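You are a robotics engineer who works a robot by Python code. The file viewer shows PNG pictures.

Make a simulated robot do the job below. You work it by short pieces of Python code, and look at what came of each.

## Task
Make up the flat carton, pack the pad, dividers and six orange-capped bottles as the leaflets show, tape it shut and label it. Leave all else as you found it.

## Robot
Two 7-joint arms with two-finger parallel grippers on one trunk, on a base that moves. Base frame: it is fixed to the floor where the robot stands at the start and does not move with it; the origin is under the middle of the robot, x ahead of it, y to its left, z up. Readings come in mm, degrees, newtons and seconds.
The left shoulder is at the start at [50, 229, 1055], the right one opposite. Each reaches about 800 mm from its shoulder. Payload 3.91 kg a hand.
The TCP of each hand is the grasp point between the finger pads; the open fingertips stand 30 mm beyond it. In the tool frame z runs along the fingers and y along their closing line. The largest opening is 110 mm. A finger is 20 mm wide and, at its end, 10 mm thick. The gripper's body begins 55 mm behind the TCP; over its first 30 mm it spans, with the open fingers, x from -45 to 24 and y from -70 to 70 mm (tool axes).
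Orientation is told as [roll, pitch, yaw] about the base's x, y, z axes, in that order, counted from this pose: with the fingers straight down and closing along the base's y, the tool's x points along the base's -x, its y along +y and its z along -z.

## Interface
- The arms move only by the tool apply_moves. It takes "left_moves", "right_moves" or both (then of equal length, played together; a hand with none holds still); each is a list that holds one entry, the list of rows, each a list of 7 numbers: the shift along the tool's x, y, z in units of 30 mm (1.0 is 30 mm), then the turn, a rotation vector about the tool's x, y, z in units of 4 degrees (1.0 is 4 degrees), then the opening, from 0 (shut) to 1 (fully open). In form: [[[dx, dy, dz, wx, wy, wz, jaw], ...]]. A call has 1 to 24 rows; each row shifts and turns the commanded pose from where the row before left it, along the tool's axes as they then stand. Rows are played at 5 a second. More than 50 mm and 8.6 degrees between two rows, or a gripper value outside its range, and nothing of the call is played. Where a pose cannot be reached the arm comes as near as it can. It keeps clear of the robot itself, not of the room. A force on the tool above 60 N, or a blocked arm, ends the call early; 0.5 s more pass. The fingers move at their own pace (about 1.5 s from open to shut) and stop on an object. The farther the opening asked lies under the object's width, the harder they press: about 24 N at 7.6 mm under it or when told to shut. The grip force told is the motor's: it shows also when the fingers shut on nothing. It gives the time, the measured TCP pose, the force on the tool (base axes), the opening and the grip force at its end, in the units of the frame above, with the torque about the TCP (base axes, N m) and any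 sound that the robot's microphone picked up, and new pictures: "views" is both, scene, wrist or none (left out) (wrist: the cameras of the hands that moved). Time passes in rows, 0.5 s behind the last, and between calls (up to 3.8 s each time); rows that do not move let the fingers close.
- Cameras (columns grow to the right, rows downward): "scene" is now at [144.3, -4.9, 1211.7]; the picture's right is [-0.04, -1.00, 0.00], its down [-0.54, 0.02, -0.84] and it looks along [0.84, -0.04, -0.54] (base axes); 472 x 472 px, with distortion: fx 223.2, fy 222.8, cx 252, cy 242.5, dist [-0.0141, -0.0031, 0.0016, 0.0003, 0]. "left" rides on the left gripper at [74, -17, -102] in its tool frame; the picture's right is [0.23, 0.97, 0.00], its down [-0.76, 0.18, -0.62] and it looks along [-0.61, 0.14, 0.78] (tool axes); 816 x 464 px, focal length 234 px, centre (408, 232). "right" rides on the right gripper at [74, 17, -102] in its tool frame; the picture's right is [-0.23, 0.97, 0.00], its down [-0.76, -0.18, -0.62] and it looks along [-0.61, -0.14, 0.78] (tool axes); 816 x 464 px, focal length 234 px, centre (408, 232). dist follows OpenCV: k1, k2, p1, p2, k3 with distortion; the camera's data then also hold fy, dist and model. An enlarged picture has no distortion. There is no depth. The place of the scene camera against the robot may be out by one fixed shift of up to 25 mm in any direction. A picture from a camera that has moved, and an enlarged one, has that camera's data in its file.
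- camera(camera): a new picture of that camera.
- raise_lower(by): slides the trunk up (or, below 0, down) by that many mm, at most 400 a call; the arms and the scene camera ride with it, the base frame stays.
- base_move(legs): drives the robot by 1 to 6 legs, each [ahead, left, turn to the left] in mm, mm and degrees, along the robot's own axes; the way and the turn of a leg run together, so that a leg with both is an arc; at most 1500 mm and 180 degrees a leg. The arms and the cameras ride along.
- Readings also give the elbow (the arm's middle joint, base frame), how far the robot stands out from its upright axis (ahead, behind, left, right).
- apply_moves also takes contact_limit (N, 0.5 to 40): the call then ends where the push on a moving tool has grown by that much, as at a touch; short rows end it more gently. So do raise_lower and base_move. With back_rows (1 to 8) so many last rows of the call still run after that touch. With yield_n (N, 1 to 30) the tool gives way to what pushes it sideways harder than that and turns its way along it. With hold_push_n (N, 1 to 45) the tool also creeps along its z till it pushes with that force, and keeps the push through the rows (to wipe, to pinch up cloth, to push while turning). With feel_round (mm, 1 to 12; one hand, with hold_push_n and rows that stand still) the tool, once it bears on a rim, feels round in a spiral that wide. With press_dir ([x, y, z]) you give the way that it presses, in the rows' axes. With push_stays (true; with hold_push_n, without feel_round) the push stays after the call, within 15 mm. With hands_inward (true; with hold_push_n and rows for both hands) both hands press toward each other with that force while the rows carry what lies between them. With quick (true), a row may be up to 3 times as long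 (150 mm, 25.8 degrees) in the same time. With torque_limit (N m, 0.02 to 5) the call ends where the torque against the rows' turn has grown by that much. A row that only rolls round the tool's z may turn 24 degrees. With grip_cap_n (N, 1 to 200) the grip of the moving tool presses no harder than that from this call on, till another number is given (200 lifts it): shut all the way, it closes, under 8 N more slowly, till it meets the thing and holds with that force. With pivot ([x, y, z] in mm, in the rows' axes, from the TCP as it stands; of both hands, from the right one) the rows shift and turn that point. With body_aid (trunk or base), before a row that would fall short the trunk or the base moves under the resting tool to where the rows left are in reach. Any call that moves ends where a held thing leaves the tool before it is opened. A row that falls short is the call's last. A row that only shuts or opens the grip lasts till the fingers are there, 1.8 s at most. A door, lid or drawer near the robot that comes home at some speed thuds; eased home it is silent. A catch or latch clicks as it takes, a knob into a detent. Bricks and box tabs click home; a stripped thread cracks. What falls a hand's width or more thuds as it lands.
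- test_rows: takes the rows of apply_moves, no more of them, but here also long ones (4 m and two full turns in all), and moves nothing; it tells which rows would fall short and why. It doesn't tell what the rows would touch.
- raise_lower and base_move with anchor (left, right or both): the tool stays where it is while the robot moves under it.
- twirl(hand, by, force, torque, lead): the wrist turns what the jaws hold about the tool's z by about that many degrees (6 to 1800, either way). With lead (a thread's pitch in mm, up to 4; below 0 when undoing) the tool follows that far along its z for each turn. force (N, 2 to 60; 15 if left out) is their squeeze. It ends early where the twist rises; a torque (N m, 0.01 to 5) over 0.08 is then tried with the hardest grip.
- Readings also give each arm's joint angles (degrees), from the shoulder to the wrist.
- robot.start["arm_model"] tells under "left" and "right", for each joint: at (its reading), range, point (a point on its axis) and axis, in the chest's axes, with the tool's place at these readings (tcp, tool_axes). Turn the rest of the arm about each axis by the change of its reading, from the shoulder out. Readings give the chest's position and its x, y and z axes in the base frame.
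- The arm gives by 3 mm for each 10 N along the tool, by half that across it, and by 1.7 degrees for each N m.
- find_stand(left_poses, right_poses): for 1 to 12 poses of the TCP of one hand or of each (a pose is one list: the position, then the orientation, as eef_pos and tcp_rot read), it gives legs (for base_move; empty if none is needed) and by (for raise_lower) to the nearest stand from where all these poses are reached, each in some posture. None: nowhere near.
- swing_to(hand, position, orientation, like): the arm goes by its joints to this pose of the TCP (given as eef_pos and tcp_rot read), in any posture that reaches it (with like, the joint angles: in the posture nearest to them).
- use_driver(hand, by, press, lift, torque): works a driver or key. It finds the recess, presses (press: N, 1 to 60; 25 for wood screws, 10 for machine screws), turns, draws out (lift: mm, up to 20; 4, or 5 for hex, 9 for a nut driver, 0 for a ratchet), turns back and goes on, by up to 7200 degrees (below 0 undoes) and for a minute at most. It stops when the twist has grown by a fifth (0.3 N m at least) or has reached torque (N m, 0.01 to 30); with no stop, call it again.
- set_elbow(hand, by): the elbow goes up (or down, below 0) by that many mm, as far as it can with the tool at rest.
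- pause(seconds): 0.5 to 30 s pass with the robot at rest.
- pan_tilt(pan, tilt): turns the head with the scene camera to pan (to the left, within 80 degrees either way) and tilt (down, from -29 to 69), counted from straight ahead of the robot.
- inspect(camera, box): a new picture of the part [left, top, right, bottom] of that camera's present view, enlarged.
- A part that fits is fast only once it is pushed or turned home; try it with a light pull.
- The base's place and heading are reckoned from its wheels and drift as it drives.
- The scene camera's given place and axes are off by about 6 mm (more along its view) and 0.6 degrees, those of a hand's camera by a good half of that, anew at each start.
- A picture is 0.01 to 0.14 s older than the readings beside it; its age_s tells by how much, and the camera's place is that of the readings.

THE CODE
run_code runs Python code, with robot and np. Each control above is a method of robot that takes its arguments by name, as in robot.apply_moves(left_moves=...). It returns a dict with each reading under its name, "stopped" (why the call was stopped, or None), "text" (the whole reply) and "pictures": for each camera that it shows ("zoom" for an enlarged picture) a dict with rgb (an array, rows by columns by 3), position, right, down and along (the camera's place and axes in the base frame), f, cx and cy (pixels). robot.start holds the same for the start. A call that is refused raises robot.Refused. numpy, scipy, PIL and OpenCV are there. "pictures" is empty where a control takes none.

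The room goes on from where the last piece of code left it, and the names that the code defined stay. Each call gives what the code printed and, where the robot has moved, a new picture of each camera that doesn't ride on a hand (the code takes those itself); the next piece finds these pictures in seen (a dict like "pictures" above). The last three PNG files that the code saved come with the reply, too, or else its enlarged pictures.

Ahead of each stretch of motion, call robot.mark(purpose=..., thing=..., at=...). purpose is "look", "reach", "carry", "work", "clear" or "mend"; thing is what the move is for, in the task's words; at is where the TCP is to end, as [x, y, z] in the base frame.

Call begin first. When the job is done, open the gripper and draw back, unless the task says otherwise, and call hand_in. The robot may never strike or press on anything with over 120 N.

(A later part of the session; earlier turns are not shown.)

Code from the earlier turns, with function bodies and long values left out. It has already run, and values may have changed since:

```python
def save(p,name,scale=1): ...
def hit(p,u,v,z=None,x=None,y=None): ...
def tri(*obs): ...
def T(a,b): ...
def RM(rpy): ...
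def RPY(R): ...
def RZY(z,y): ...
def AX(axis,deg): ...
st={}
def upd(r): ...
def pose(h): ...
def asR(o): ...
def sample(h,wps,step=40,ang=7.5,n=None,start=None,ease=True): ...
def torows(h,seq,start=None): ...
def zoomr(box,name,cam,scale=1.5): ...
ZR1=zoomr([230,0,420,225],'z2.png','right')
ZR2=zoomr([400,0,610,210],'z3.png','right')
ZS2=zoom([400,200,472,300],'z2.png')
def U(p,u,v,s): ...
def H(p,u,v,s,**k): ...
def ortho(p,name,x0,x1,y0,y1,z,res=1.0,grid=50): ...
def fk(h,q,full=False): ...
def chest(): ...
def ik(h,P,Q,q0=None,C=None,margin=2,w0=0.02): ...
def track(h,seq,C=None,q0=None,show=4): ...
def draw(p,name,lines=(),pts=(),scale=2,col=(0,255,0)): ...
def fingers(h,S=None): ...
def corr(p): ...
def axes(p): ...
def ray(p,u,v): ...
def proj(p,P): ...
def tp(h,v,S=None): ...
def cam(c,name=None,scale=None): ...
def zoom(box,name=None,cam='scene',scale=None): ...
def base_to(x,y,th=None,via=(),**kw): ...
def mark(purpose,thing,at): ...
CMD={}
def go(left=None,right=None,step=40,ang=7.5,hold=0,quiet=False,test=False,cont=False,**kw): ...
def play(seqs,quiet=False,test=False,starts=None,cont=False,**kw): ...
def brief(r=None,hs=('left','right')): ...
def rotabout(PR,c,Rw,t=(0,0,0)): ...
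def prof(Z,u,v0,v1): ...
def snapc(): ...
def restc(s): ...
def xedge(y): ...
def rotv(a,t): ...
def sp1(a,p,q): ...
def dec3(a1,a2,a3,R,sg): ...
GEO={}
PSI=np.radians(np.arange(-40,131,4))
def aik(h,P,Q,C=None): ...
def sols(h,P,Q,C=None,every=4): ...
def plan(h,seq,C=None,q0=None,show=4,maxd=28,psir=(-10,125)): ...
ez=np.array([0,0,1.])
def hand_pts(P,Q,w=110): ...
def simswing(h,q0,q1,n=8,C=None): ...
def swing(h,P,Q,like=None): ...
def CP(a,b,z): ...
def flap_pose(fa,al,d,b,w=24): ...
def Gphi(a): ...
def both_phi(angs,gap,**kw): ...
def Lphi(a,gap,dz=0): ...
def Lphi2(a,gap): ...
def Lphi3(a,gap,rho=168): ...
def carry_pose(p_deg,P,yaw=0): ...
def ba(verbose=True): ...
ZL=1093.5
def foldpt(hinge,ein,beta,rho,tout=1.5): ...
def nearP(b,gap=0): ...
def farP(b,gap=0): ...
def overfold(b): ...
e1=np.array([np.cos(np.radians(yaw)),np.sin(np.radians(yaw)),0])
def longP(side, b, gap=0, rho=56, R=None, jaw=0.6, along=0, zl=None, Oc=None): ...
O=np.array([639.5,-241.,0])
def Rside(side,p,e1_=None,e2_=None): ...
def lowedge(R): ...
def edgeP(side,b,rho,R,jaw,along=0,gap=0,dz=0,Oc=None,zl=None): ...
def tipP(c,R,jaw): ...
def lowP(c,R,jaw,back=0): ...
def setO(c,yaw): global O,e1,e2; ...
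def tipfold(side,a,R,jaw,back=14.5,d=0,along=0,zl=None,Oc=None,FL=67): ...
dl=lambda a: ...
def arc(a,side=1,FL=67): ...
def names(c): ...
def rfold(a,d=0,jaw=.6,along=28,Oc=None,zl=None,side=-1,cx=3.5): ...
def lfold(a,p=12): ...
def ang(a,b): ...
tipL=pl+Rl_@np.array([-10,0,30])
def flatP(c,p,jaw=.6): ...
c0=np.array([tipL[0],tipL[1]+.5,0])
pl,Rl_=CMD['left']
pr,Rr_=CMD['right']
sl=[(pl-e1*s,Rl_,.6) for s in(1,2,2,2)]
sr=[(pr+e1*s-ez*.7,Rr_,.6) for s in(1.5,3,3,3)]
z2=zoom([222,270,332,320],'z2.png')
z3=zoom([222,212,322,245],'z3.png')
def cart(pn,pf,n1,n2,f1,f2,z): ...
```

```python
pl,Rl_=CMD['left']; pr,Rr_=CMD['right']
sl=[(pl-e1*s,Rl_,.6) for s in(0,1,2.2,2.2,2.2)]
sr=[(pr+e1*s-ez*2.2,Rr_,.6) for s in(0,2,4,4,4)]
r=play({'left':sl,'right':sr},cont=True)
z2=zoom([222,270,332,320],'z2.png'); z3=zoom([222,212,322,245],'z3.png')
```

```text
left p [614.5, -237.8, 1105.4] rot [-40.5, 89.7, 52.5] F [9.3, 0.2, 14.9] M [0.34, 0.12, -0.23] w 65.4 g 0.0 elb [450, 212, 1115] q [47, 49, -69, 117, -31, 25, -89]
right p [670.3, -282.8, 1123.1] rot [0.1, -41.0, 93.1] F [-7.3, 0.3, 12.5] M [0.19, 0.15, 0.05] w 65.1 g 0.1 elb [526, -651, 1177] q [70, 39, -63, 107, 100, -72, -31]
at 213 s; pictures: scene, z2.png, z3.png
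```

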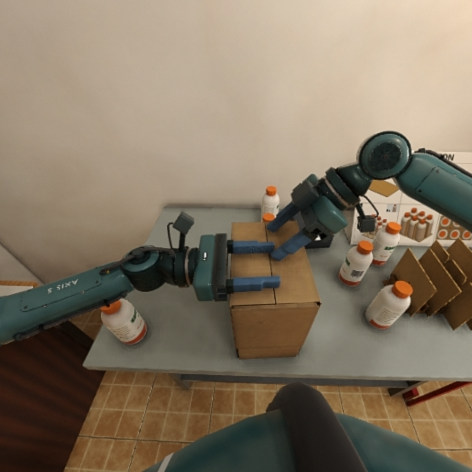

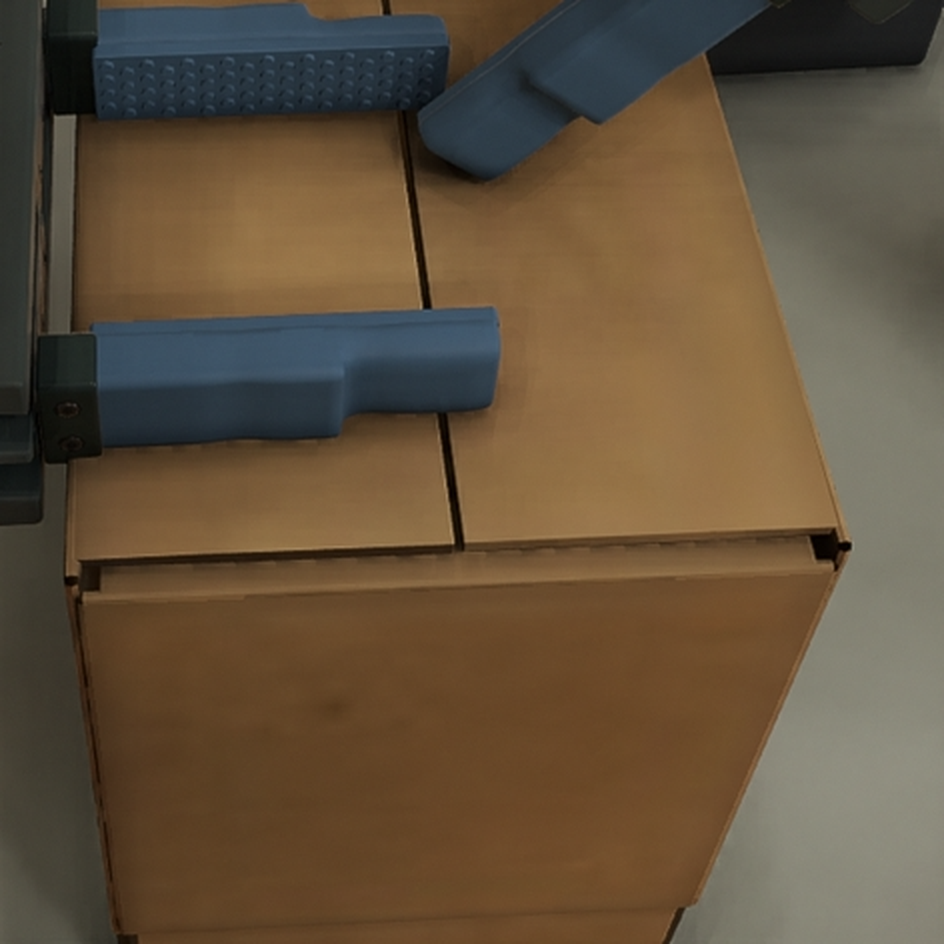

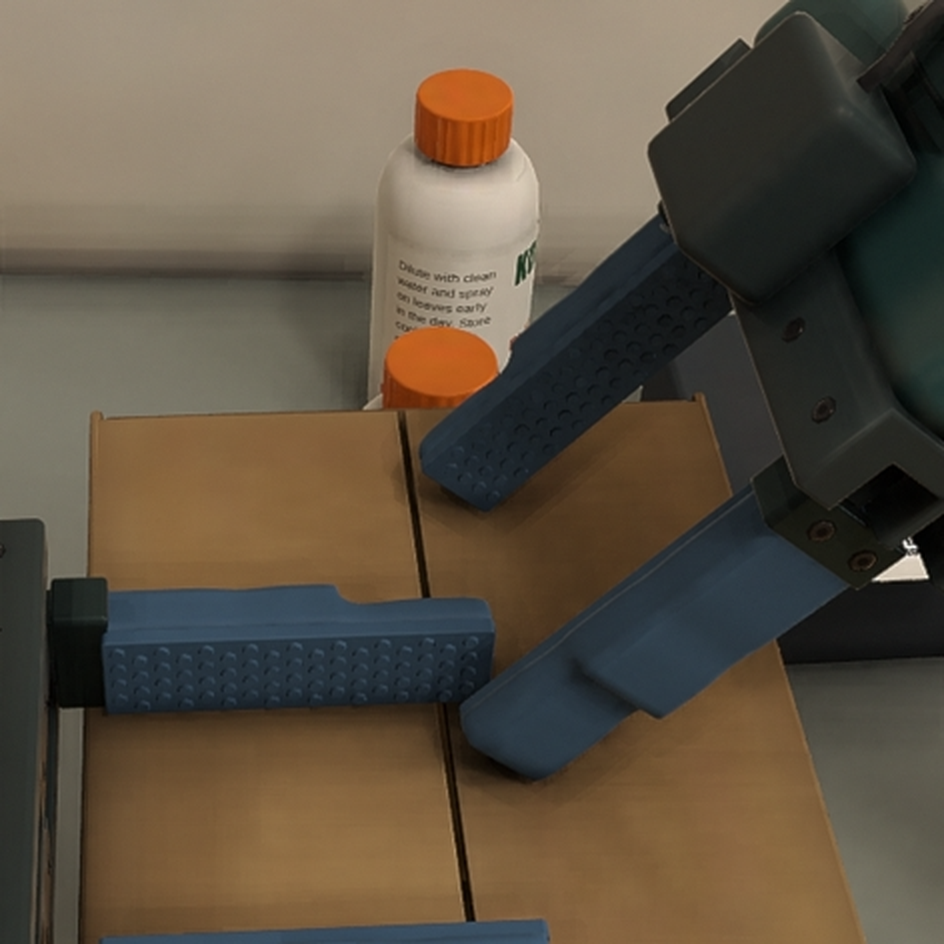

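```python
cart(z2,z3,(71,580),(846,546),(96,413),(699,396),ZL)
mark('look','tape gun',pose('right')[0])
r=upd(robot.pan_tilt(pan=-48,tilt=38)); brief(r)
s=cam('scene','s.png')
print(proj(s,[[827,-954,890],[520,-965,880],[715,-909,890]]))
```

```text
[ 538.7 -191.  1093.5] [ 544.6 -328.1 1093.5] [ 736.4 -182.6 1094.5] [ 741.7 -319.  1094.5]
centre [ 640.3 -255.2 1094. ] long 2.45 2.63 short 2.47 2.24 skew 0.19
left p [614.3, -237.8, 1105.4] rot [-40.7, 89.7, 52.2] F [7.4, -0.6, 14.2] M [0.33, 0.12, -0.2] w 65.3 g 0.0 elb [450, 212, 1115] q [47, 49, -69, 117, -31, 25, -90]
right p [670.5, -282.8, 1123.1] rot [0.1, -40.9, 93.1] F [-7.4, -0.2, 12.5] M [0.16, 0.18, 0.01] w 65.1 g 0.1 elb [526, -651, 1177] q [70, 39, -63, 106, 99, -72, -31]
[[269.2 221.7]
 [337.5 253.5]
 [284.6 236.8]]
at 214 s; pictures: scene, s.png
```

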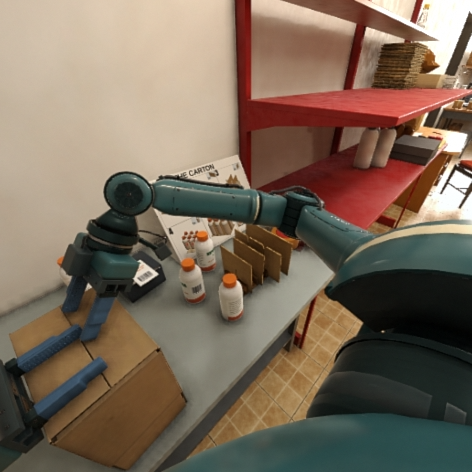

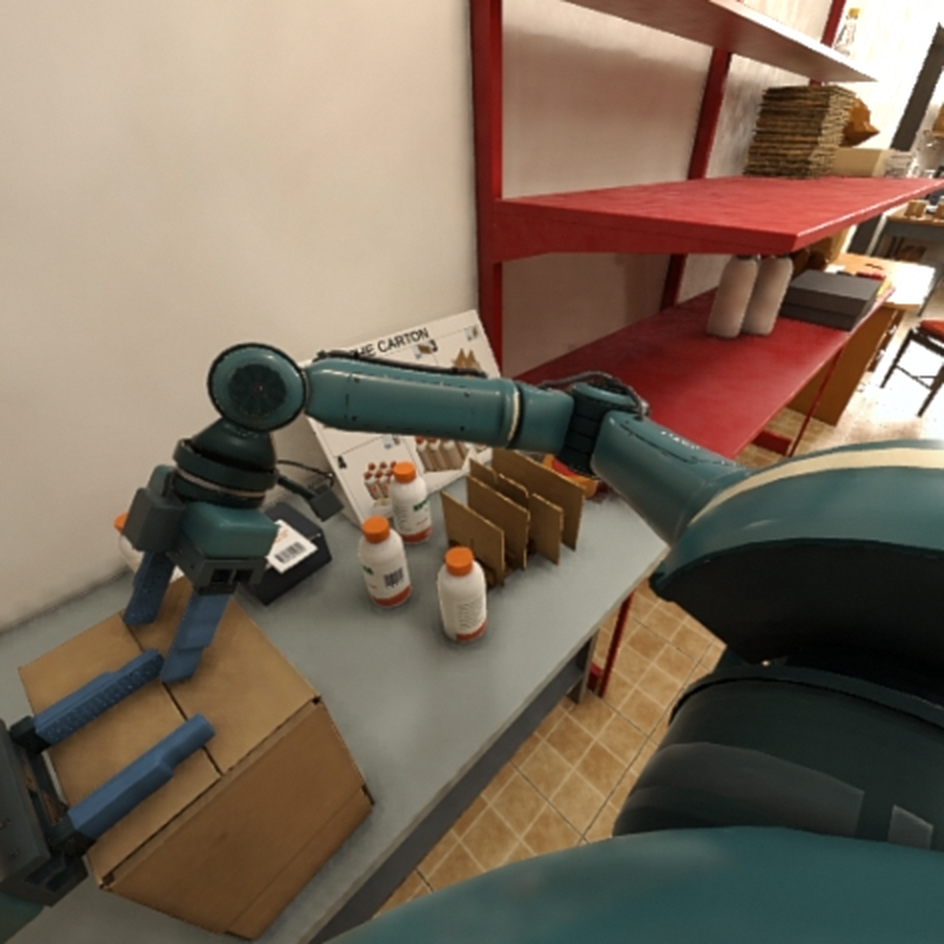

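```python
import os,glob
print(os.getcwd(),[(f,int(os.path.getmtime(f))%100000) for f in sorted(glob.glob('*.png'),key=os.path.getmtime)])
def isp(p): return isinstance(p,dict) and 'rgb' in p
for k,p in list(globals().items()):
    if isp(p) and 'cam' in p:
        uv=proj(p,[715,-930,890])[0]; h_,w_=p['rgb'].shape[:2]
        if 0<uv[0]<w_ and 0<uv[1]<h_ and (np.array([715,-930,890])-p['position'])@p['along']>0: print(k,p['cam'],round(p['f']),p['position'],uv,p['S']['time_s'])
```

```text
/workdir/runs/start0 [('z.png', 36111), ('s1.png', 36711), ('z1.png', 40433), ('r.png', 40435), ('l.png', 40437), ('z2.png', 40602), ('z3.png', 40604), ('s.png', 40625)]
Traceback (most recent call last):
  File "code111", line 7, in <module>
    if 0<uv[0]<w_ and 0<uv[1]<h_ and (np.array([715,-930,890])-p['position'])@p['along']>0: print(k,p['cam'],round(p['f']),p['position'],uv,p['S']['time_s'])
                                                                                                                                            ~^^^^^
KeyError: 'S'
at 214 s; pictures: none, as the robot has not moved
```

```python
for k,p in list(globals().items()):
    if isp(p) and 'cam' in p:
        try:
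            uv=proj(p,[715,-930,890])[0]; h_,w_=p['rgb'].shape[:2]
            if 0<uv[0]<w_ and 0<uv[1]<h_ and (np.array([715,-930,890])-p['position'])@p['along']>0: print(k,p['cam'],round(p['f']),p['position'],uv,p.get('S',{}).get('time_s'))
        except Exception as ex_: print(k,ex_)
```

```text
S2 scene 223 [ 134.6 -393.2 1394.6] [409.8 239. ] None
Z5 scene 862 [ 134.6 -393.2 1394.6] [459.2 428.3] None
Z6 scene 641 [ 134.6 -393.2 1394.6] [289.8 204.7] None
S3 scene 223 [  48.3 -508.8 1418.3] [ 79.9 298.8] None
S4 scene 223 [ 315.4 -393.8 1379.3] [442.9 246. ] None
R2 right 234 [ 576.4 -794.2 1274.9] [342.  146.2] None
ZR1 right 482 [ 576.4 -794.2 1274.9] [443.1 301.5] None
ZR2 right 516 [ 576.4 -794.2 1274.9] [ 47.9 323. ] None
ZS2 scene 1033 [ 315.4 -393.8 1379.3] [266.5 217.7] None
p scene 223 [ 134.6 -393.2 1394.6] [409.8 239. ] None
Zh right 636 [ 576.4 -794.2 1274.9] [223.2  72.1] None
S6 scene 223 [ 148.9   36.  1386.9] [118.2 198.1] 39.4
S7 scene 223 [ 148.6   36.2 1386.9] [120.  198.7] 44.8
R5 right 234 [ 797.8 -203.4 1209. ] [436.8 356.3] 51.4
s scene 223 [ 339.3 -324.3 1404.5] [287.7 234.4] 214.3
l left 234 [ 632.8 -148.1 1203.3] [378.4 122. ] 207.7
at 214 s; pictures: none, as the robot has not moved
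```

```python
save(ZR1,'a.png',1.6); save(ZR2,'b.png',1.6); save(ZS2,'c.png',2.4)
```

```text
at 214 s; pictures: a.png, b.png, c.png
```

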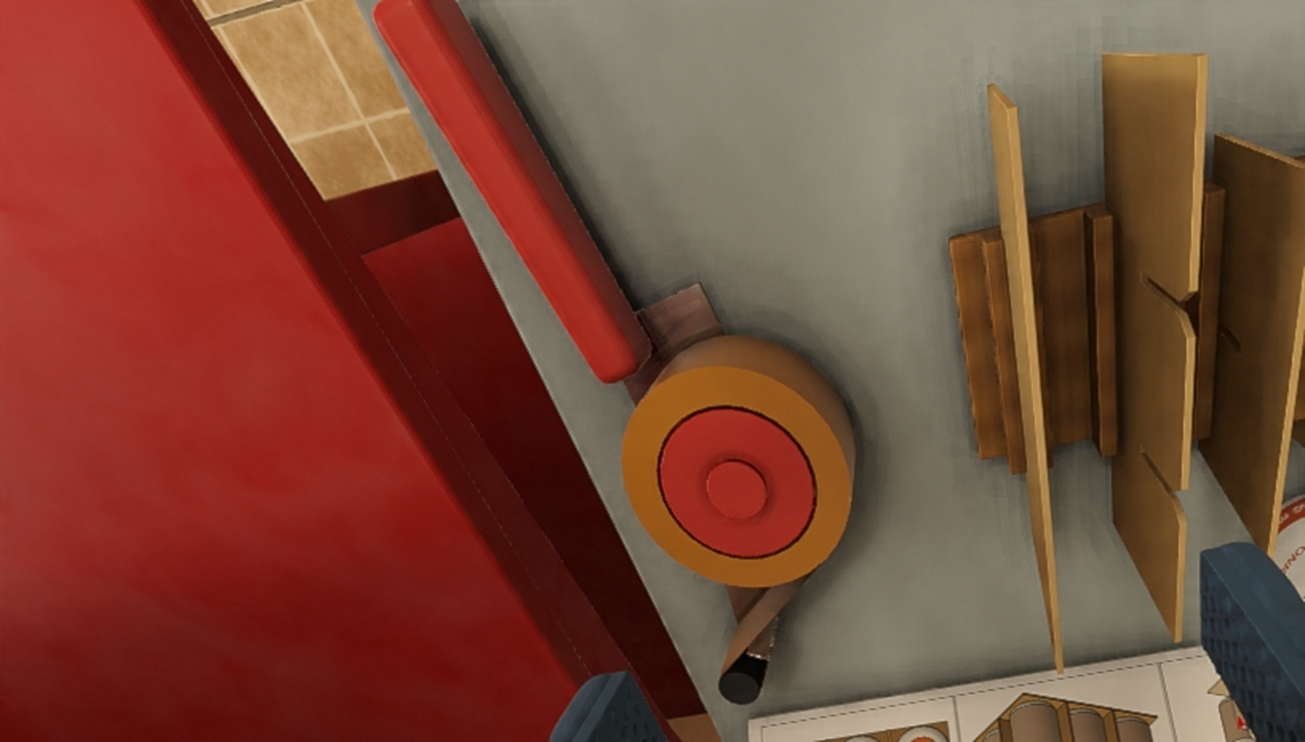

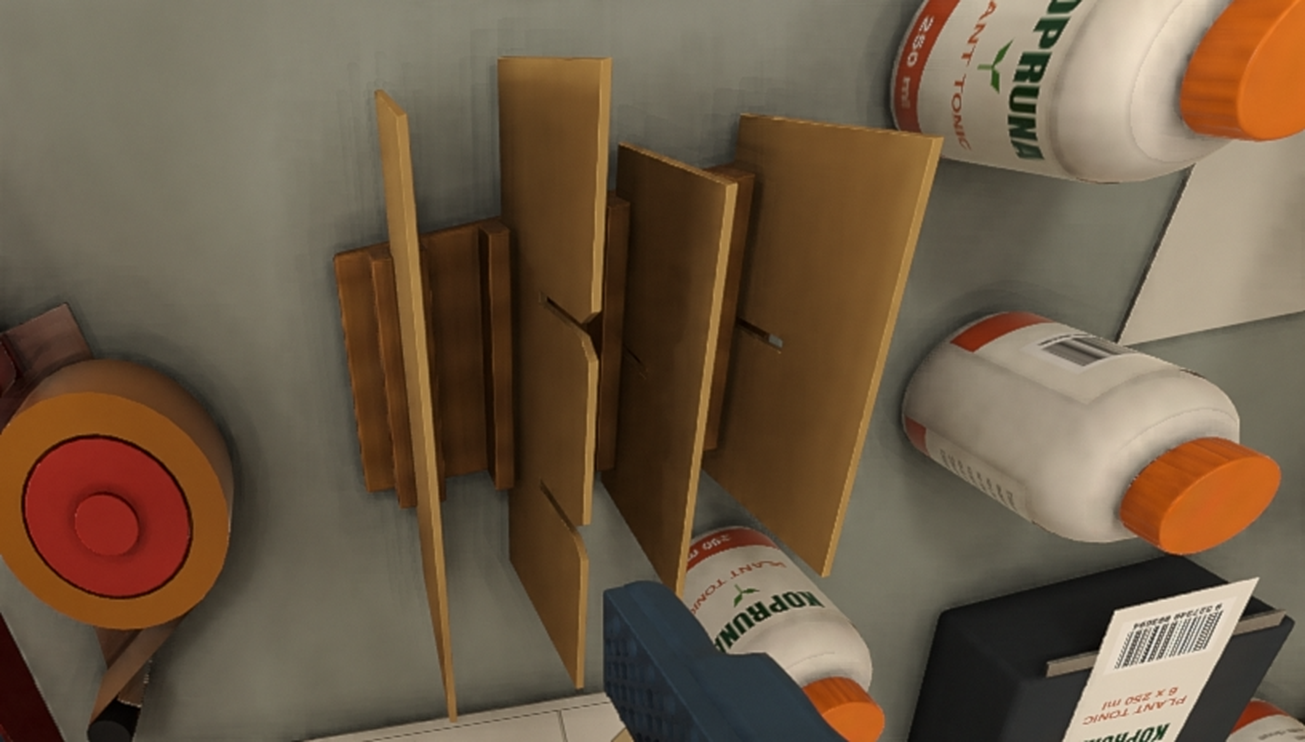

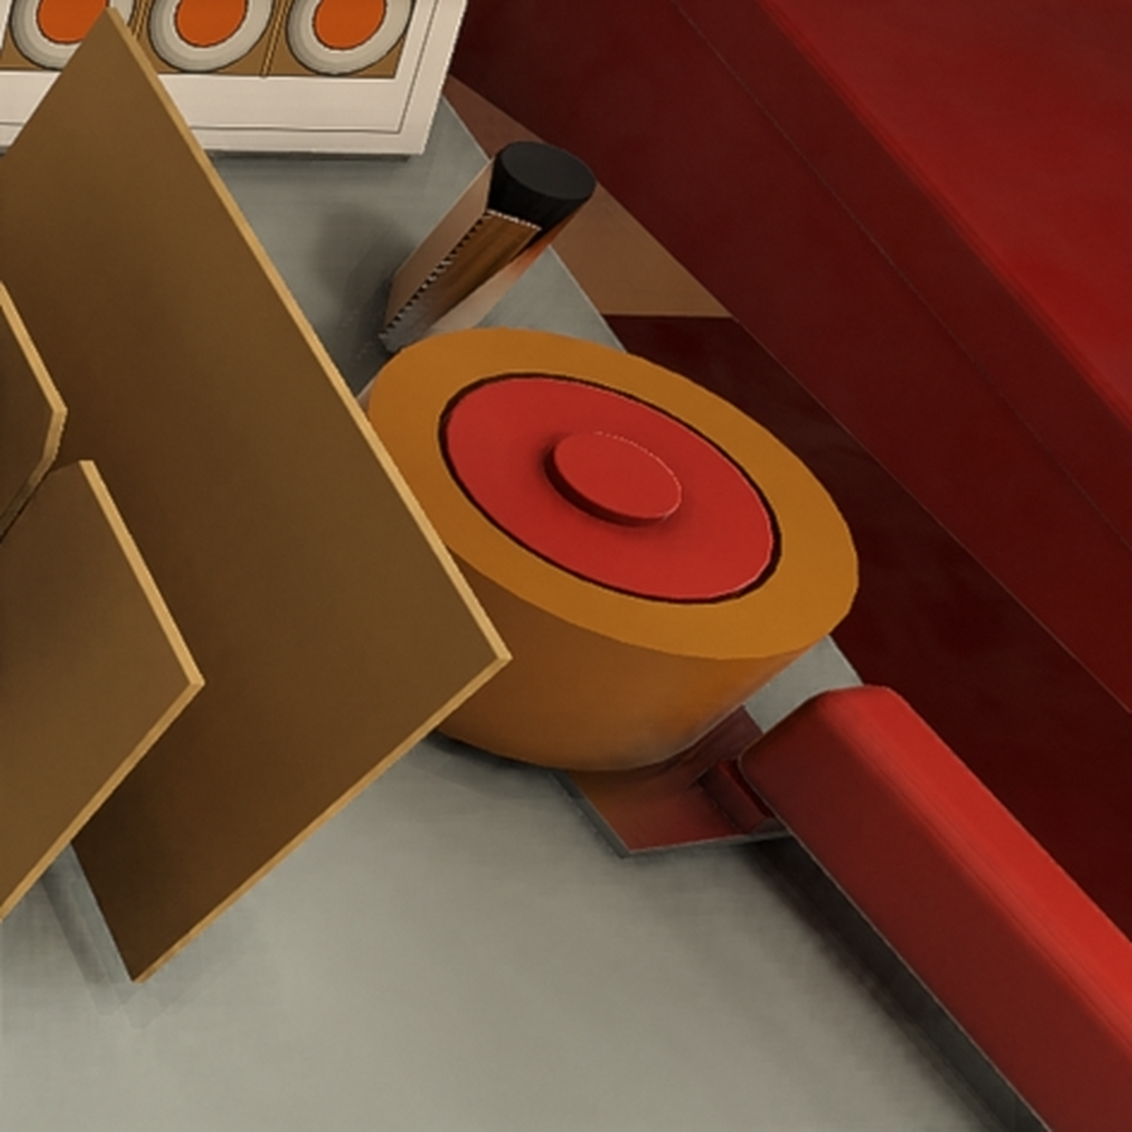

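```python
ortho(ZR1,'a.png',490,870,-1030,-830,908,res=3,grid=20)
ortho(ZS2,'b.png',740,860,-1000,-880,908,res=8,grid=10)
ortho(ZR1,'c.png',740,860,-1000,-880,908,res=8,grid=10)
print(tri(U(ZR1,739,685,1.6),U(ZS2,545,172,2.4)),tri(U(ZR1,736,489,1.6),U(ZS2,617,476,2.4)))
```

```text
(array([ 829.3, -957.6,  904.9]), [0.7, 0.7]) (array([ 714.6, -911.7,  909. ]), [0.5, 0.5])
at 214 s; pictures: a.png, b.png, c.png
```

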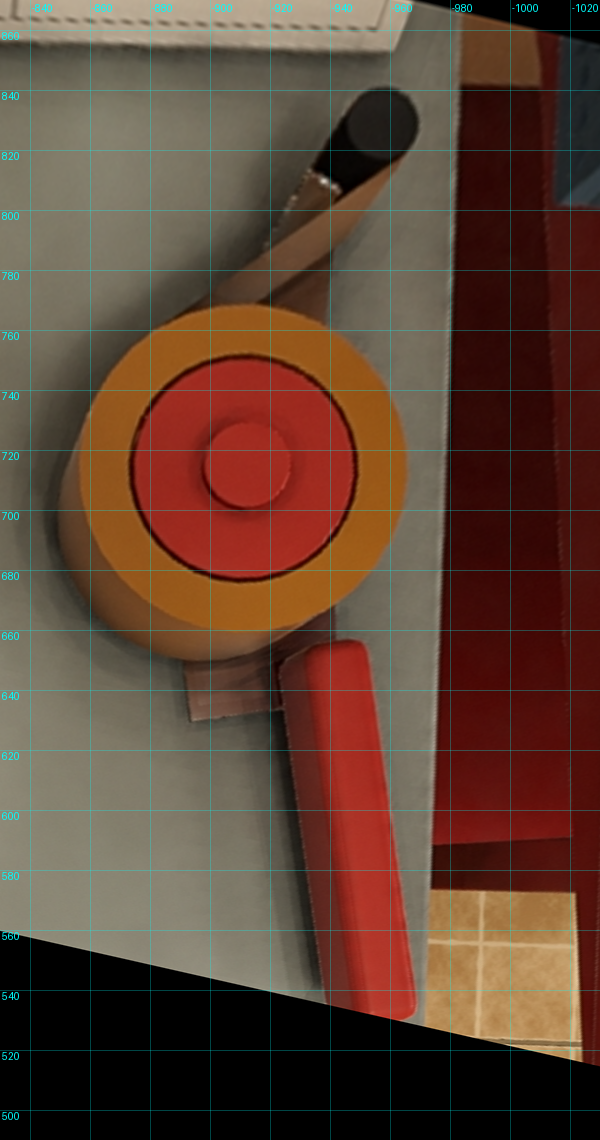

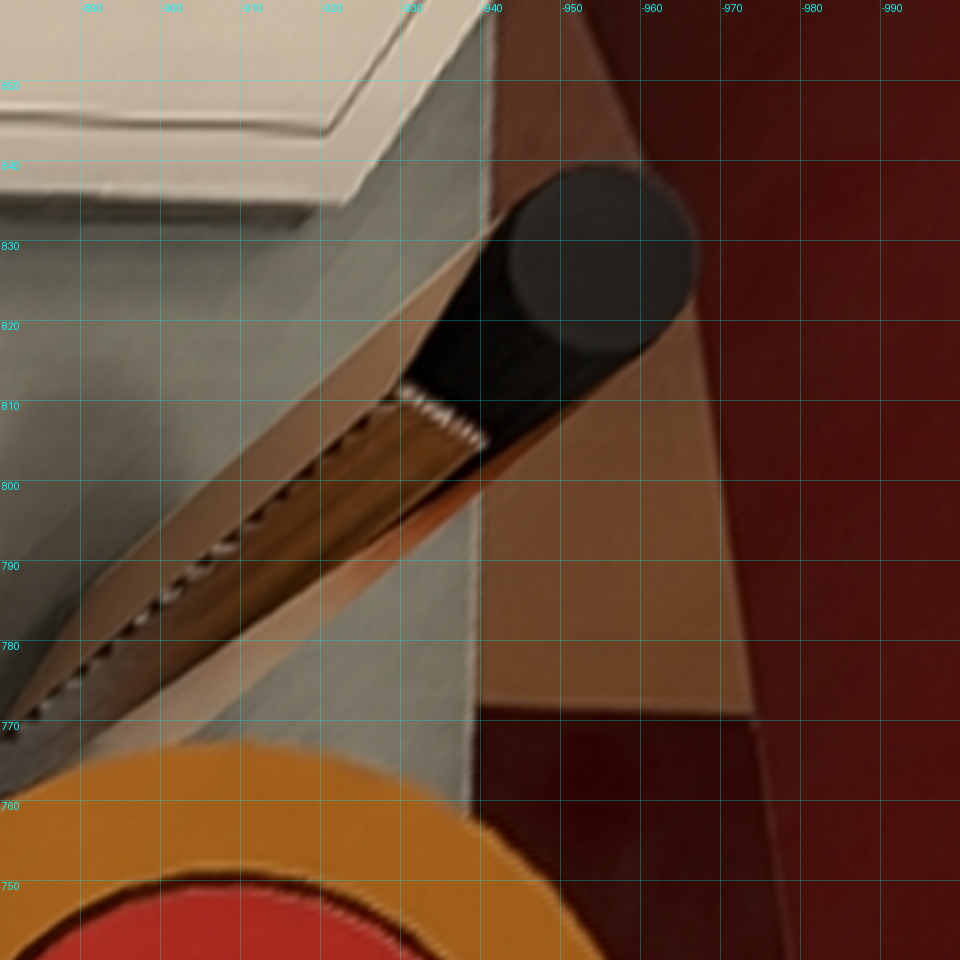

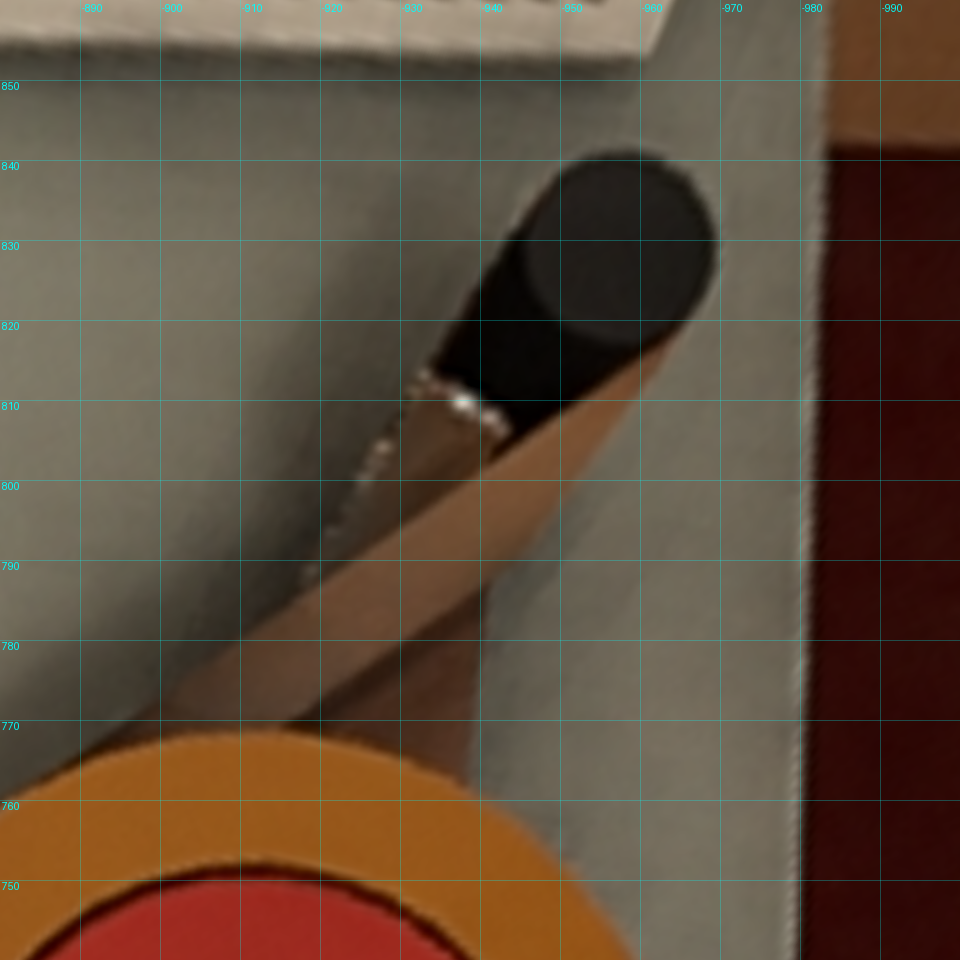

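```python
setO((640.3,-255.2),2.5)
GR=np.array([829.,-957.3,884.])   # roller centre as it lies
def grasp(tau,flip,xh=640,hy=-949.,hang=187.6,zt=864.):
    d=np.array([np.cos(np.radians(hang)),np.sin(np.radians(hang)),0]); y=np.cross(ez,d)*flip
    t=np.radians(tau); R=RZY(-ez*np.cos(t)-d*np.sin(t),y)
    # mid-height of the finger axis crosses the handle at xh
    c=np.array([xh,hy,882.]); tipz=zt+10*abs(np.sin(t)); tip=c+R[:,2]*(c[2]-tipz)/np.cos(t)
    return tip-R[:,2]*30,R
def gunR(psi,s=None):
    s=-e1 if s is None else s; p=np.radians(psi); a=np.cos(p)*s+np.sin(p)*ez; t=-np.sin(p)*s+np.cos(p)*ez
    return np.stack([-a,t,-np.cross(a,t)],1)
def gunpose(c,psi,g,s=None):
    Q=gunR(psi,s); return (np.array(c)+Q@(g[0]-GR),Q@g[1],0.)
def stroke(zt,ps0=125,ps1=42,Oc=None):
    Oc=O if Oc is None else Oc
    f=lambda x,z:Oc+e1*x+ez*z
    A=[(f(125,zt-45),ps0),(f(114,zt-45),ps0),(f(114,zt-20),ps0),(f(112,zt+5),ps0-3),(f(100,zt+12),ps0-8),(f(70,zt+12),ps0-15),(f(40,zt+12),100)]
    B=[(f(40,zt+12),100),(f(0,zt+12),88),(f(-50,zt+12),72),(f(-95,zt+12),55),(f(-112,zt+5),ps1+4),(f(-114,zt-20),ps1),(f(-114,zt-45),ps1),(f(-114,zt-45),58),(f(-118,zt-45),72)]
    return A,B
A_,B_=stroke(1095)
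for tau in(35,0,-35):
  for flip in(1,-1):
    g=grasp(tau,flip,xh=634); res=[]
    for by in(-400,-500,-600): res.append(round(plan('right',[(g[0]+ez*d,g[1]) for d in(150,75,0)],C=[290,by,1258,0],show=0)[0]))
    ra={by:round(plan('right',[gunpose(c,p,g) for c,p in A_],C=[290,by,1258,0],show=0,maxd=45)[0]) for by in(-150,-250,-350)}
    rb={(bx,by):round(plan('right',[gunpose(c,p,g) for c,p in B_],C=[bx,by,1258,0],show=0,maxd=45)[0]) for bx in(30,110) for by in(-150,-250,-350)}
    print(tau,flip,'rpy',RPY(g[1]),'camdir',g[1][:,0],'pick',res,'A',ra,'B',rb)
pl,Rl_=pose('left')
for C in[(290,-150),(290,-250),(290,-350),(290,-400),(290,-500),(290,-600),(236,-500),(110,-250),(30,-250),(30,-350),(110,-150)]:
    print(C,plan('left',[(pl,Rl_)],C=[*C,1258,0],show=0)[0])
print(GEO['right']['D'][0],GEO['right']['D'][-1])
```

```text
35 1 rpy [   0.    35.  -172.4] camdir [0.8 0.1 0.6] pick [32, 15, 1] A {-150: 13, -250: -99, -350: -99} B {(30, -150): -99, (30, -250): -99, (30, -350): -99, (110, -150): -99, (110, -250): -99, (110, -350): -99}
35 -1 rpy [ -0.  -35.    7.6] camdir [-0.8 -0.1 -0.6] pick [32, 15, 1] A {-150: 13, -250: -99, -350: -99} B {(30, -150): -99, (30, -250): -99, (30, -350): -99, (110, -150): -99, (110, -250): -99, (110, -350): -99}
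0 1 rpy [   0.     0.  -172.4] camdir [1.  0.1 0. ] pick [41, 30, 19] A {-150: 38, -250: 37, -350: 34} B {(30, -150): -99, (30, -250): -99, (30, -350): -99, (110, -150): 6, (110, -250): 3, (110, -350): 8}
0 -1 rpy [0.  0.  7.6] camdir [-1.  -0.1 -0. ] pick [41, 30, 19] A {-150: 38, -250: 37, -350: 34} B {(30, -150): -99, (30, -250): -99, (30, -350): -99, (110, -150): 6, (110, -250): 3, (110, -350): 8}
-35 1 rpy [   0.   -35.  -172.4] camdir [ 0.8  0.1 -0.6] pick [10, 11, 16] A {-150: 37, -250: 38, -350: 35} B {(30, -150): -99, (30, -250): -99, (30, -350): -99, (110, -150): 27, (110, -250): 27, (110, -350): 24}
-35 -1 rpy [ 0.  35.   7.6] camdir [-0.8 -0.1  0.6] pick [10, 11, 16] A {-150: 37, -250: 38, -350: 34} B {(30, -150): -99, (30, -250): -99, (30, -350): -99, (110, -150): 27, (110, -250): 27, (110, -350): 22}
(290, -150) 21.92619922459592
(290, -250) 16.60919260516947
(290, -350) 18.220272414953115
(290, -400) 21.58052913924101
(290, -500) 32.838514131835026
(290, -600) 29.087115962299265
(236, -500) 42.62467217412873
(110, -250) 57.16422346481902
(30, -250) 49.92922986185613
(30, -350) 50.162608103570165
(110, -150) 48.07605118522804
611.3458059486669 197.99442799240083
at 214 s; pictures: none, as the robot has not moved
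```

```python
g=grasp(-33,-1,xh=634)
for by in(-380,-420,-460):
  for cz in(1180,1220,1258):
    print(by,cz,round(plan('right',[(g[0]-g[1][:,2]*d,g[1]) for d in(90,45,0)]+[(g[0]+ez*d,g[1]) for d in(50,100,150)],C=[290,by,cz,0],show=0)[0]),round(plan('right',[gunpose(c,p,g) for c,p in A_],C=[290,by,cz,0],show=0,maxd=45)[0]),round(plan('right',[gunpose(c,p,g) for c,p in B_],C=[110,by,cz,0],show=0,maxd=45)[0]),round(plan('left',[(pl,Rl_)],C=[290,by,cz,0],show=0)[0]),round(plan('left',[(pl,Rl_)],C=[110,by,cz,0],show=0)[0]))
C_=[290,-420,1240,0]
W=[(g[0]+ez*150,g[1],0),gunpose([790,-560,1120],80,g),gunpose([790,-300,1090],120,g),gunpose(*A_[0],g)]
seq=[(g[0],g[1],0)]+sample('right',W,40,7.5,start=g)
plan('right',seq+[gunpose(c,p,g) for c,p in A_],C=C_,show=3)
plan('right',[gunpose(c,p,g) for c,p in B_],C=[110,-420,1240,0],show=1,maxd=45)
plan('left',[(pl,Rl_)],C=C_,show=1)
```

```text
-380 1180 0 33 20 14 55
-380 1220 6 32 19 17 57
-380 1258 11 30 18 20 58
-420 1180 -2 26 9 17 54
-420 1220 6 25 8 20 53
-420 1258 9 23 -99 23 52
-460 1180 0 18 -99 22 48
-460 1220 6 17 -99 24 47
-460 1258 11 14 -99 28 45
0 [ 642. -948.  895.] q [  83   64 -117   68   97  -90   -5] m 24 elb [ 489. -920. 1211.] wr [ 745. -934. 1054.]
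3 [ 642. -948. 1007.] q [ 111   69 -133   78  101 -102   -4] m 13 elb [ 463. -932. 1272.] wr [ 745. -934. 1166.]
6 [ 658. -901. 1077.] q [ 118   61 -138   71  120 -113   -1] m 2 elb [ 492. -913. 1302.] wr [ 781. -926. 1220.]
9 [ 681. -830. 1126.] q [ 115   51 -141   61  148 -123    7] m -7 elb [ 531. -883. 1312.] wr [ 819. -911. 1229.]
12 [ 705. -760. 1175.] q [ 107   50 -126   59  170 -127   30] m -11 elb [ 545. -878. 1289.] wr [ 838. -885. 1225.]
15 [ 728. -689. 1224.] q [  67   49  -53   65  166 -115   73] m -2 elb [ 543. -873. 1168.] wr [ 838. -844. 1215.]
18 [ 752. -619. 1273.] q [ 47  24  -6  77 144 -97 103] m 17 elb [ 560. -773. 1060.] wr [ 822. -782. 1207.]
21 [ 783. -538. 1298.] q [ 43  10  -3  85 133 -77 111] m 31 elb [ 562. -704. 1030.] wr [ 812. -697. 1197.]
24 [ 830. -439. 1276.] q [ 46   7 -19  78 134 -60 111] m 29 elb [ 575. -680. 1040.] wr [ 832. -598. 1173.]
27 [ 876. -339. 1254.] q [ 53  -1 -30  63 139 -48 111] m 21 elb [ 598. -633. 1067.] wr [ 852. -500. 1156.]
30 [ 880. -255. 1198.] q [ 53 -10 -38  51 147 -42 103] m 13 elb [ 593. -585. 1071.] wr [ 840. -417. 1106.]
33 [ 869. -256. 1223.] q [ 54  -7 -41  58 149 -36 106] m 15 elb [ 596. -598. 1072.] wr [ 829. -417. 1131.]
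36 [ 783. -260. 1279.] q [ 51  -2 -44  81 144 -29 104] m 19 elb [ 588. -627. 1055.] wr [ 768. -420. 1178.]
37 [ 722. -262. 1289.] q [ 47   0 -45  93 138 -28 101] m 23 elb [ 575. -636. 1037.] wr [ 725. -422. 1186.]
min margin -12 
out of reach at 0 [ 722. -262. 1289.]
0 [ 614. -238. 1105.] q [ -1  19  19 122 -66  93 -55] m 21 elb [351. -85. 948.] wr [ 605.  -48. 1106.]
min margin 22
at 214 s; pictures: none, as the robot has not moved
```

```python
def rng(h,P,Q,C,mm=10):
    s=aik(h,P,Q,C)
    if s is None: return 'out'
    out=''
    for b in(0,1):
        ok=(s[1][b]>mm)&(np.degrees(PSI)>-10)&(np.degrees(PSI)<135); idx=np.where(ok)[0]
        if len(idx)==0: out+=' | br%d none'%b; continue
        runs=np.split(idx,np.where(np.diff(idx)>1)[0]+1)
        for rn in runs: out+=' | br%d z%d..%d q5 %d..%d q6 %d..%d q7 %d..%d'%(b,s[2][rn[0]][2],s[2][rn[-1]][2],*[s[0][b,i,j] for j in(4,5,6) for i in(rn[0],rn[-1])])
    return 'wr %s'%np.round(s[3])+out
for C in([290,-250,1258,0],[290,-350,1258,0]):
    print(C)
    for c,p in A_[1::2]+A_[-1:]: print(p,rng('right',*gunpose(c,p,g)[:2],C))
for C in([120,-250,1258,0],):
    print(C)
    for c,p in B_[::2]: print(p,rng('right',*gunpose(c,p,g)[:2],C))
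for C in([290,-350,1258,0],[290,-500,1258,0],[290,-600,1258,0]):
    print(C)
    for d in(0,150): print(rng('right',g[0]+ez*d,g[1],C,5))
```

```text
[290, -250, 1258, 0]
125 wr [ 829. -417. 1106.] | br0 z1025..1272 q5 -75..79 q6 68..70 q7 -47..-120 | br1 z1025..1050 q5 104..150 q6 -68..-47 q7 132..113 | br1 z1147..1272 q5 -149..-100 q6 -47..-70 q7 78..59
122 wr [ 824. -417. 1159.] | br0 z1036..1309 q5 -78..81 q6 66..68 q7 -41..-121 | br1 z1036..1070 q5 101..152 q6 -66..-41 q7 138..116 | br1 z1159..1309 q5 -153..-98 q6 -41..-68 q7 81..58
110 wr [ 768. -420. 1178.] | br0 z1011..1338 q5 -77..80 q6 68..71 q7 -43..-139 | br1 z1011..1051 q5 102..150 q6 -68..-39 q7 136..110 | br1 z1158..1338 q5 -151..-99 q6 -39..-71 q7 67..40
100 wr [ 725. -422. 1186.] | br0 z995..1353 q5 -76..78 q6 70..72 q7 -47..-152 | br1 z995..1039 q5 103..149 q6 -70..-39 q7 132..104 | br1 z1155..1353 q5 -151..-101 q6 -38..-72 q7 57..27
[290, -350, 1258, 0]
125 wr [ 829. -417. 1106.] | br0 z1040..1256 q5 -67..84 q6 54..64 q7 -58..-124 | br1 z1040..1059 q5 112..150 q6 -54..-41 q7 121..106 | br1 z1134..1256 q5 -151..-95 q6 -41..-64 q7 74..55
122 wr [ 824. -417. 1159.] | br0 z1049..1293 q5 -68..86 q6 50..62 q7 -52..-126 | br1 z1049..1077 q5 111..151 q6 -50..-36 q7 127..109 | br1 z1155..1293 q5 -150..-93 q6 -36..-62 q7 73..53
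110 wr [ 768. -420. 1178.] | br0 z1020..1321 q5 -71..87 q6 50..64 q7 -53..-145 | br1 z1020..1062 q5 108..153 q6 -50..-31 q7 126..101 | br1 z1137..1321 q5 -153..-92 q6 -31..-64 q7 62..34
100 wr [ 725. -422. 1186.] | br0 z1003..1335 q5 -76..86 q6 55..65 q7 -56..-159 | br1 z1003..1048 q5 103..149 q6 -55..-30 q7 123..96 | br1 z1131..1335 q5 -153..-93 q6 -29..-65 q7 52..20
[120, -250, 1258, 0]
100 wr [ 725. -422. 1186.] | br0 z1104..1291 q5 -68..71 q6 79..80 q7 -70..-121 | br1 z1104..1118 q5 111..150 q6 -79..-65 q7 109..96 | br1 z1205..1291 q5 -151..-108 q6 -65..-80 q7 71..58
72 wr [ 594. -427. 1194.] | br0 z1014..1312 q5 -67..53 q6 85..72 q7 -75..-161 | br1 z1014..1056 q5 112..152 q6 -85..-58 q7 104..79 | br1 z1210..1350 q5 -152..-117 q6 -58..-80 q7 36..13
46 wr [ 494. -432. 1177.] | br0 z971..1179 q5 -66..8 q6 96..53 q7 -91..-161 | br1 z971..1054 q5 113..153 q6 -96..-57 q7 88..52 | br1 z1264..1344 q5 -150..-134 q6 -58..-69 q7 -1..-16
42 wr [ 487. -432. 1124.] | br0 z959..1121 q5 -66..-7 q6 103..56 q7 -103..-159 | br0 z1280..1308 q5 32..38 q6 64..68 q7 161..155 | br1 z959..1049 q5 113..152 q6 -103..-61 q7 76..39 | br1 z1265..1308 q5 -150..-141 q6 -62..-68 q7 -15..-24
72 wr [ 526. -430. 1137.] | br0 z971..1210 q5 -66..33 q6 87..58 q7 -77..-160 | br1 z971..1025 q5 113..153 q6 -87..-55 q7 102..71 | br1 z1194..1314 q5 -150..-123 q6 -56..-75 q7 22..1
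[290, -350, 1258, 0]
wr [ 745. -934. 1054.] | br0 z1116..1226 q5 -134..-66 q6 109..82 q7 152..156 | br1 z1116..1226 q5 45..113 q6 -109..-82 q7 -27..-23
wr [ 745. -934. 1204.] | br0 z1262..1298 q5 -91..-78 q6 109..101 q7 162..161 | br0 z1315..1337 q5 -71..-61 q6 97..91 q7 160..157 | br1 z1262..1298 q5 88..101 q6 -109..-101 q7 -17..-18 | br1 z1315..1337 q5 108..118 q6 -97..-91 q7 -19..-22
[290, -500, 1258, 0]
wr [ 745. -934. 1054.] | br0 none | br1 z1135..1260 q5 73..110 q6 -108..-78 q7 6..5
wr [ 745. -934. 1204.] | br0 none | br1 z1277..1374 q5 101..122 q6 -107..-86 q7 12..3
[290, -600, 1258, 0]
wr [ 745. -934. 1054.] | br0 z1122..1263 q5 -102..-67 q6 108..75 q7 -155..-158 | br1 z1122..1263 q5 77..112 q6 -108..-75 q7 24..21
wr [ 745. -934. 1204.] | br0 z1253..1377 q5 -75..-53 q6 109..84 q7 -148..-160 | br1 z1253..1377 q5 104..126 q6 -109..-84 q7 31..19
at 214 s; pictures: none, as the robot has not moved
```

```python
pl,Rl_=CMD['left']; pr,Rr_=CMD['right']
mid=pl+Rl_@np.array([-10,0,-10]); Rn_=AX(e1,1.6)@Rl_
print(Rn_[:,2]*100,Rl_[:,2]*100)
Lp=(mid+e1*3.0-ez*.5-Rn_@np.array([-10,0,-10]),Rn_,.6)
gh=grasp(-22,-1,xh=634)
Wr=[(pr-e1*3+np.array([0,-12,40]),Rr_,.6),([665,-420,1175],RM([0,-22,75]),.6),([650,-640,1135],RM([0,0,40]),.6),([635,-812,1075],gh[1],.6)]
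sr=[(pr-e1*1.5,Rr_,.6),(pr-e1*3,Rr_,.6)]+sample('right',Wr,45,8,start=(pr-e1*3,Rr_))
sl=[(pl+(Lp[0]-pl)*.5,AX(e1,.8)@Rl_,.6)]+[Lp]*(len(sr)-1)
plan('right',sr,q0=st['right_joint angles'],show=4)
_=play({'left':sl,'right':sr},cont=True,test=True); print(len(sr))
```

```text
[  4.9 -99.8  -2.8] [  4.9 -99.9  -0. ]
0 [ 673. -285. 1118.] q [ 70  39 -63 106  98 -73 -31] m 38 elb [ 526. -651. 1179.] wr [ 680. -407. 1263.]
4 [ 668. -359. 1166.] q [ 91  51 -78 110 109 -73 -24] m 33 elb [ 496. -700. 1267.] wr [ 660. -456. 1329.]
8 [ 660. -493. 1162.] q [111  65 -99 112 108 -82 -16] m 31 elb [ 426. -744. 1310.] wr [ 643. -539. 1345.]
12 [ 650. -640. 1135.] q [ 128   73 -123  104  101  -91  -12] m 23 elb [ 376. -764. 1315.] wr [ 650. -640. 1325.]
16 [ 638. -778. 1087.] q [ 121   69 -132   76  100  -98  -12] m 15 elb [ 397. -757. 1311.] wr [ 695. -767. 1268.]
17 [ 635. -812. 1075.] q [ 116   67 -132   66  102 -100  -14] m 14 elb [ 415. -750. 1306.] wr [ 706. -803. 1251.]
min margin 15 
every row is in reach
18
at 214 s; pictures: scene
```

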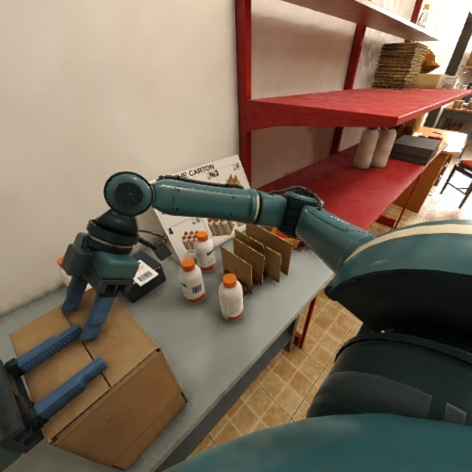

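```python
mark('reach','tape gun',g[0])
r=play({'left':sl,'right':sr},cont=True)
s=cam('scene','s.png'); print(proj(s,[[540,-255,1095],[740,-255,1095]]))
z1=zoom([0,280,190,470],'z1.png')
```

```text
left p [613.2, -238.1, 1105.7] rot [-9.5, 89.0, 83.4] F [1.6, 0.4, 14.7] M [-0.03, 0.24, 0.11] w 65.4 g 0.0 elb [454, 205, 1118] q [48, 49, -70, 117, -32, 24, -88]
right p [633.3, -811.9, 1072.8] rot [-0.1, 22.2, 7.6] F [-0.9, 0.6, -0.2] M [0.0, -0.03, -0.01] w 65.5 g 0.1 elb [410, -754, 1236] q [77, 70, -72, 66, 79, -114, -14]
[[107.  398.7]
 [ 60.  306.9]]
at 218 s; pictures: scene, s.png, z1.png
```

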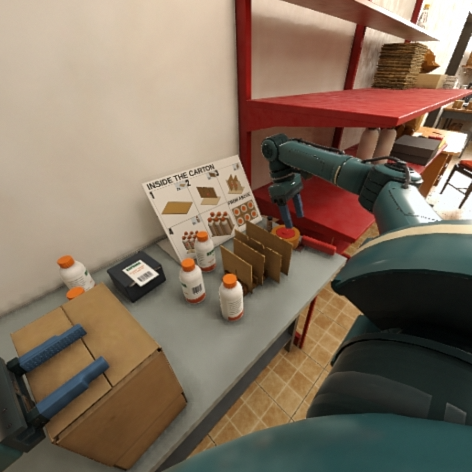

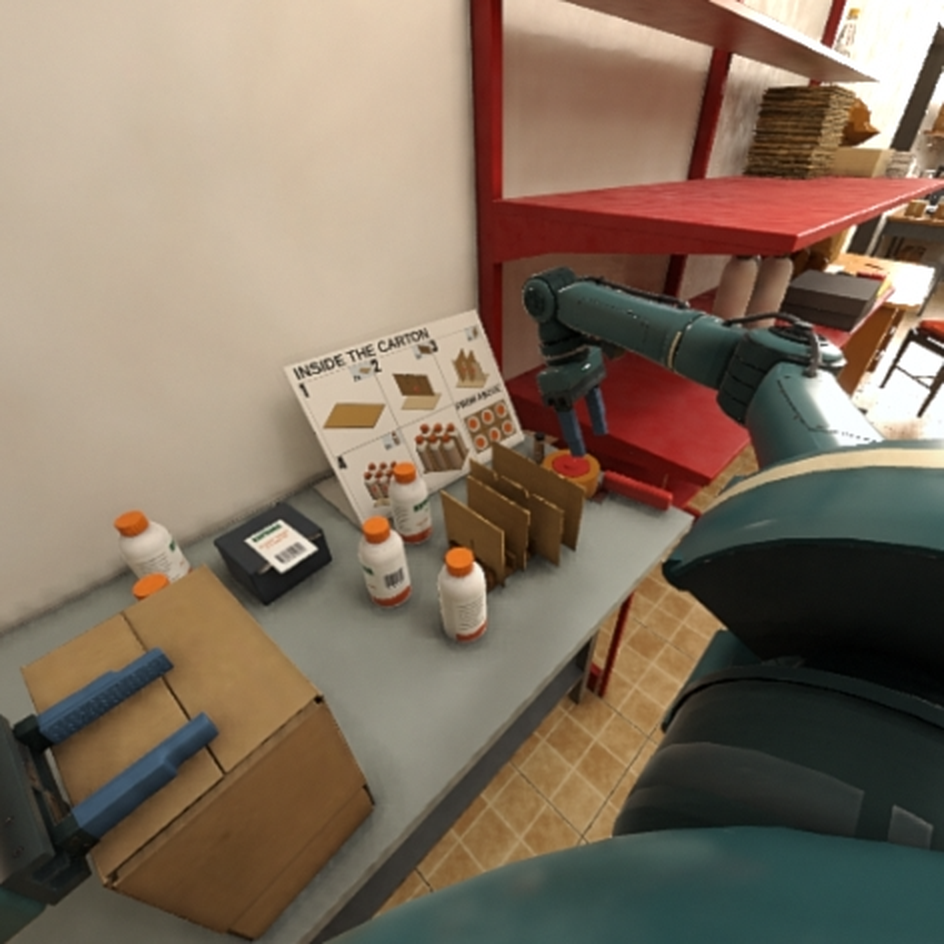

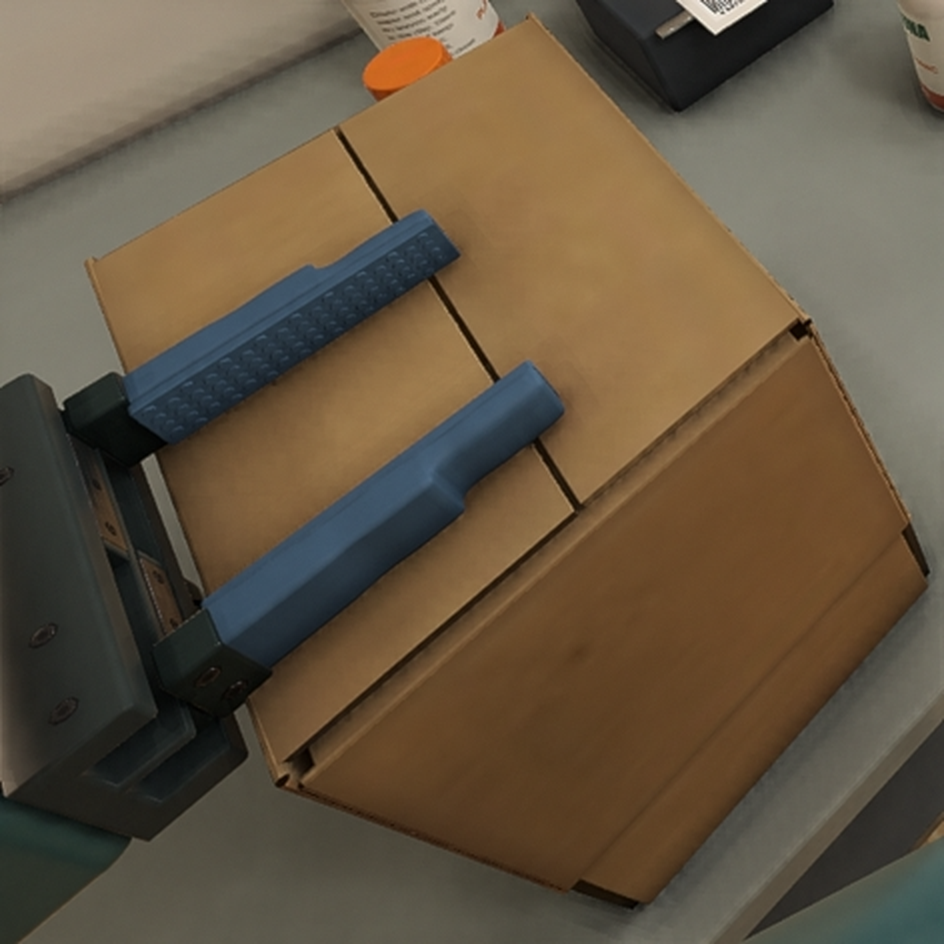

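```python
sc=snapc(); cl_=CMD['left']
r=base_to(280,-370,0,anchor='left'); restc(sc); CMD['left']=cl_
rr=cam('right','r.png'); s=cam('scene','s.png')
```

```text
left p [612.0, -240.7, 1104.5] rot [-8.1, 88.9, 84.8] F [0.6, -1.4, 16.5] M [-0.04, 0.22, 0.12] w 65.5 g 0.0 elb [392, 154, 1178] q [30, 74, -56, 124, -13, 41, -107]
right p [674.9, -939.0, 1073.8] rot [0.2, 21.9, 7.4] F [0.5, -0.5, -0.1] M [0.01, -0.01, 0.01] w 65.5 g 0.1 elb [451, -883, 1237] q [77, 70, -72, 66, 79, -114, -14]
base [280.0, -373.5, -0.1] chest [279.8, -371.0, 1258.2]
at 221 s; pictures: scene, r.png, s.png
```

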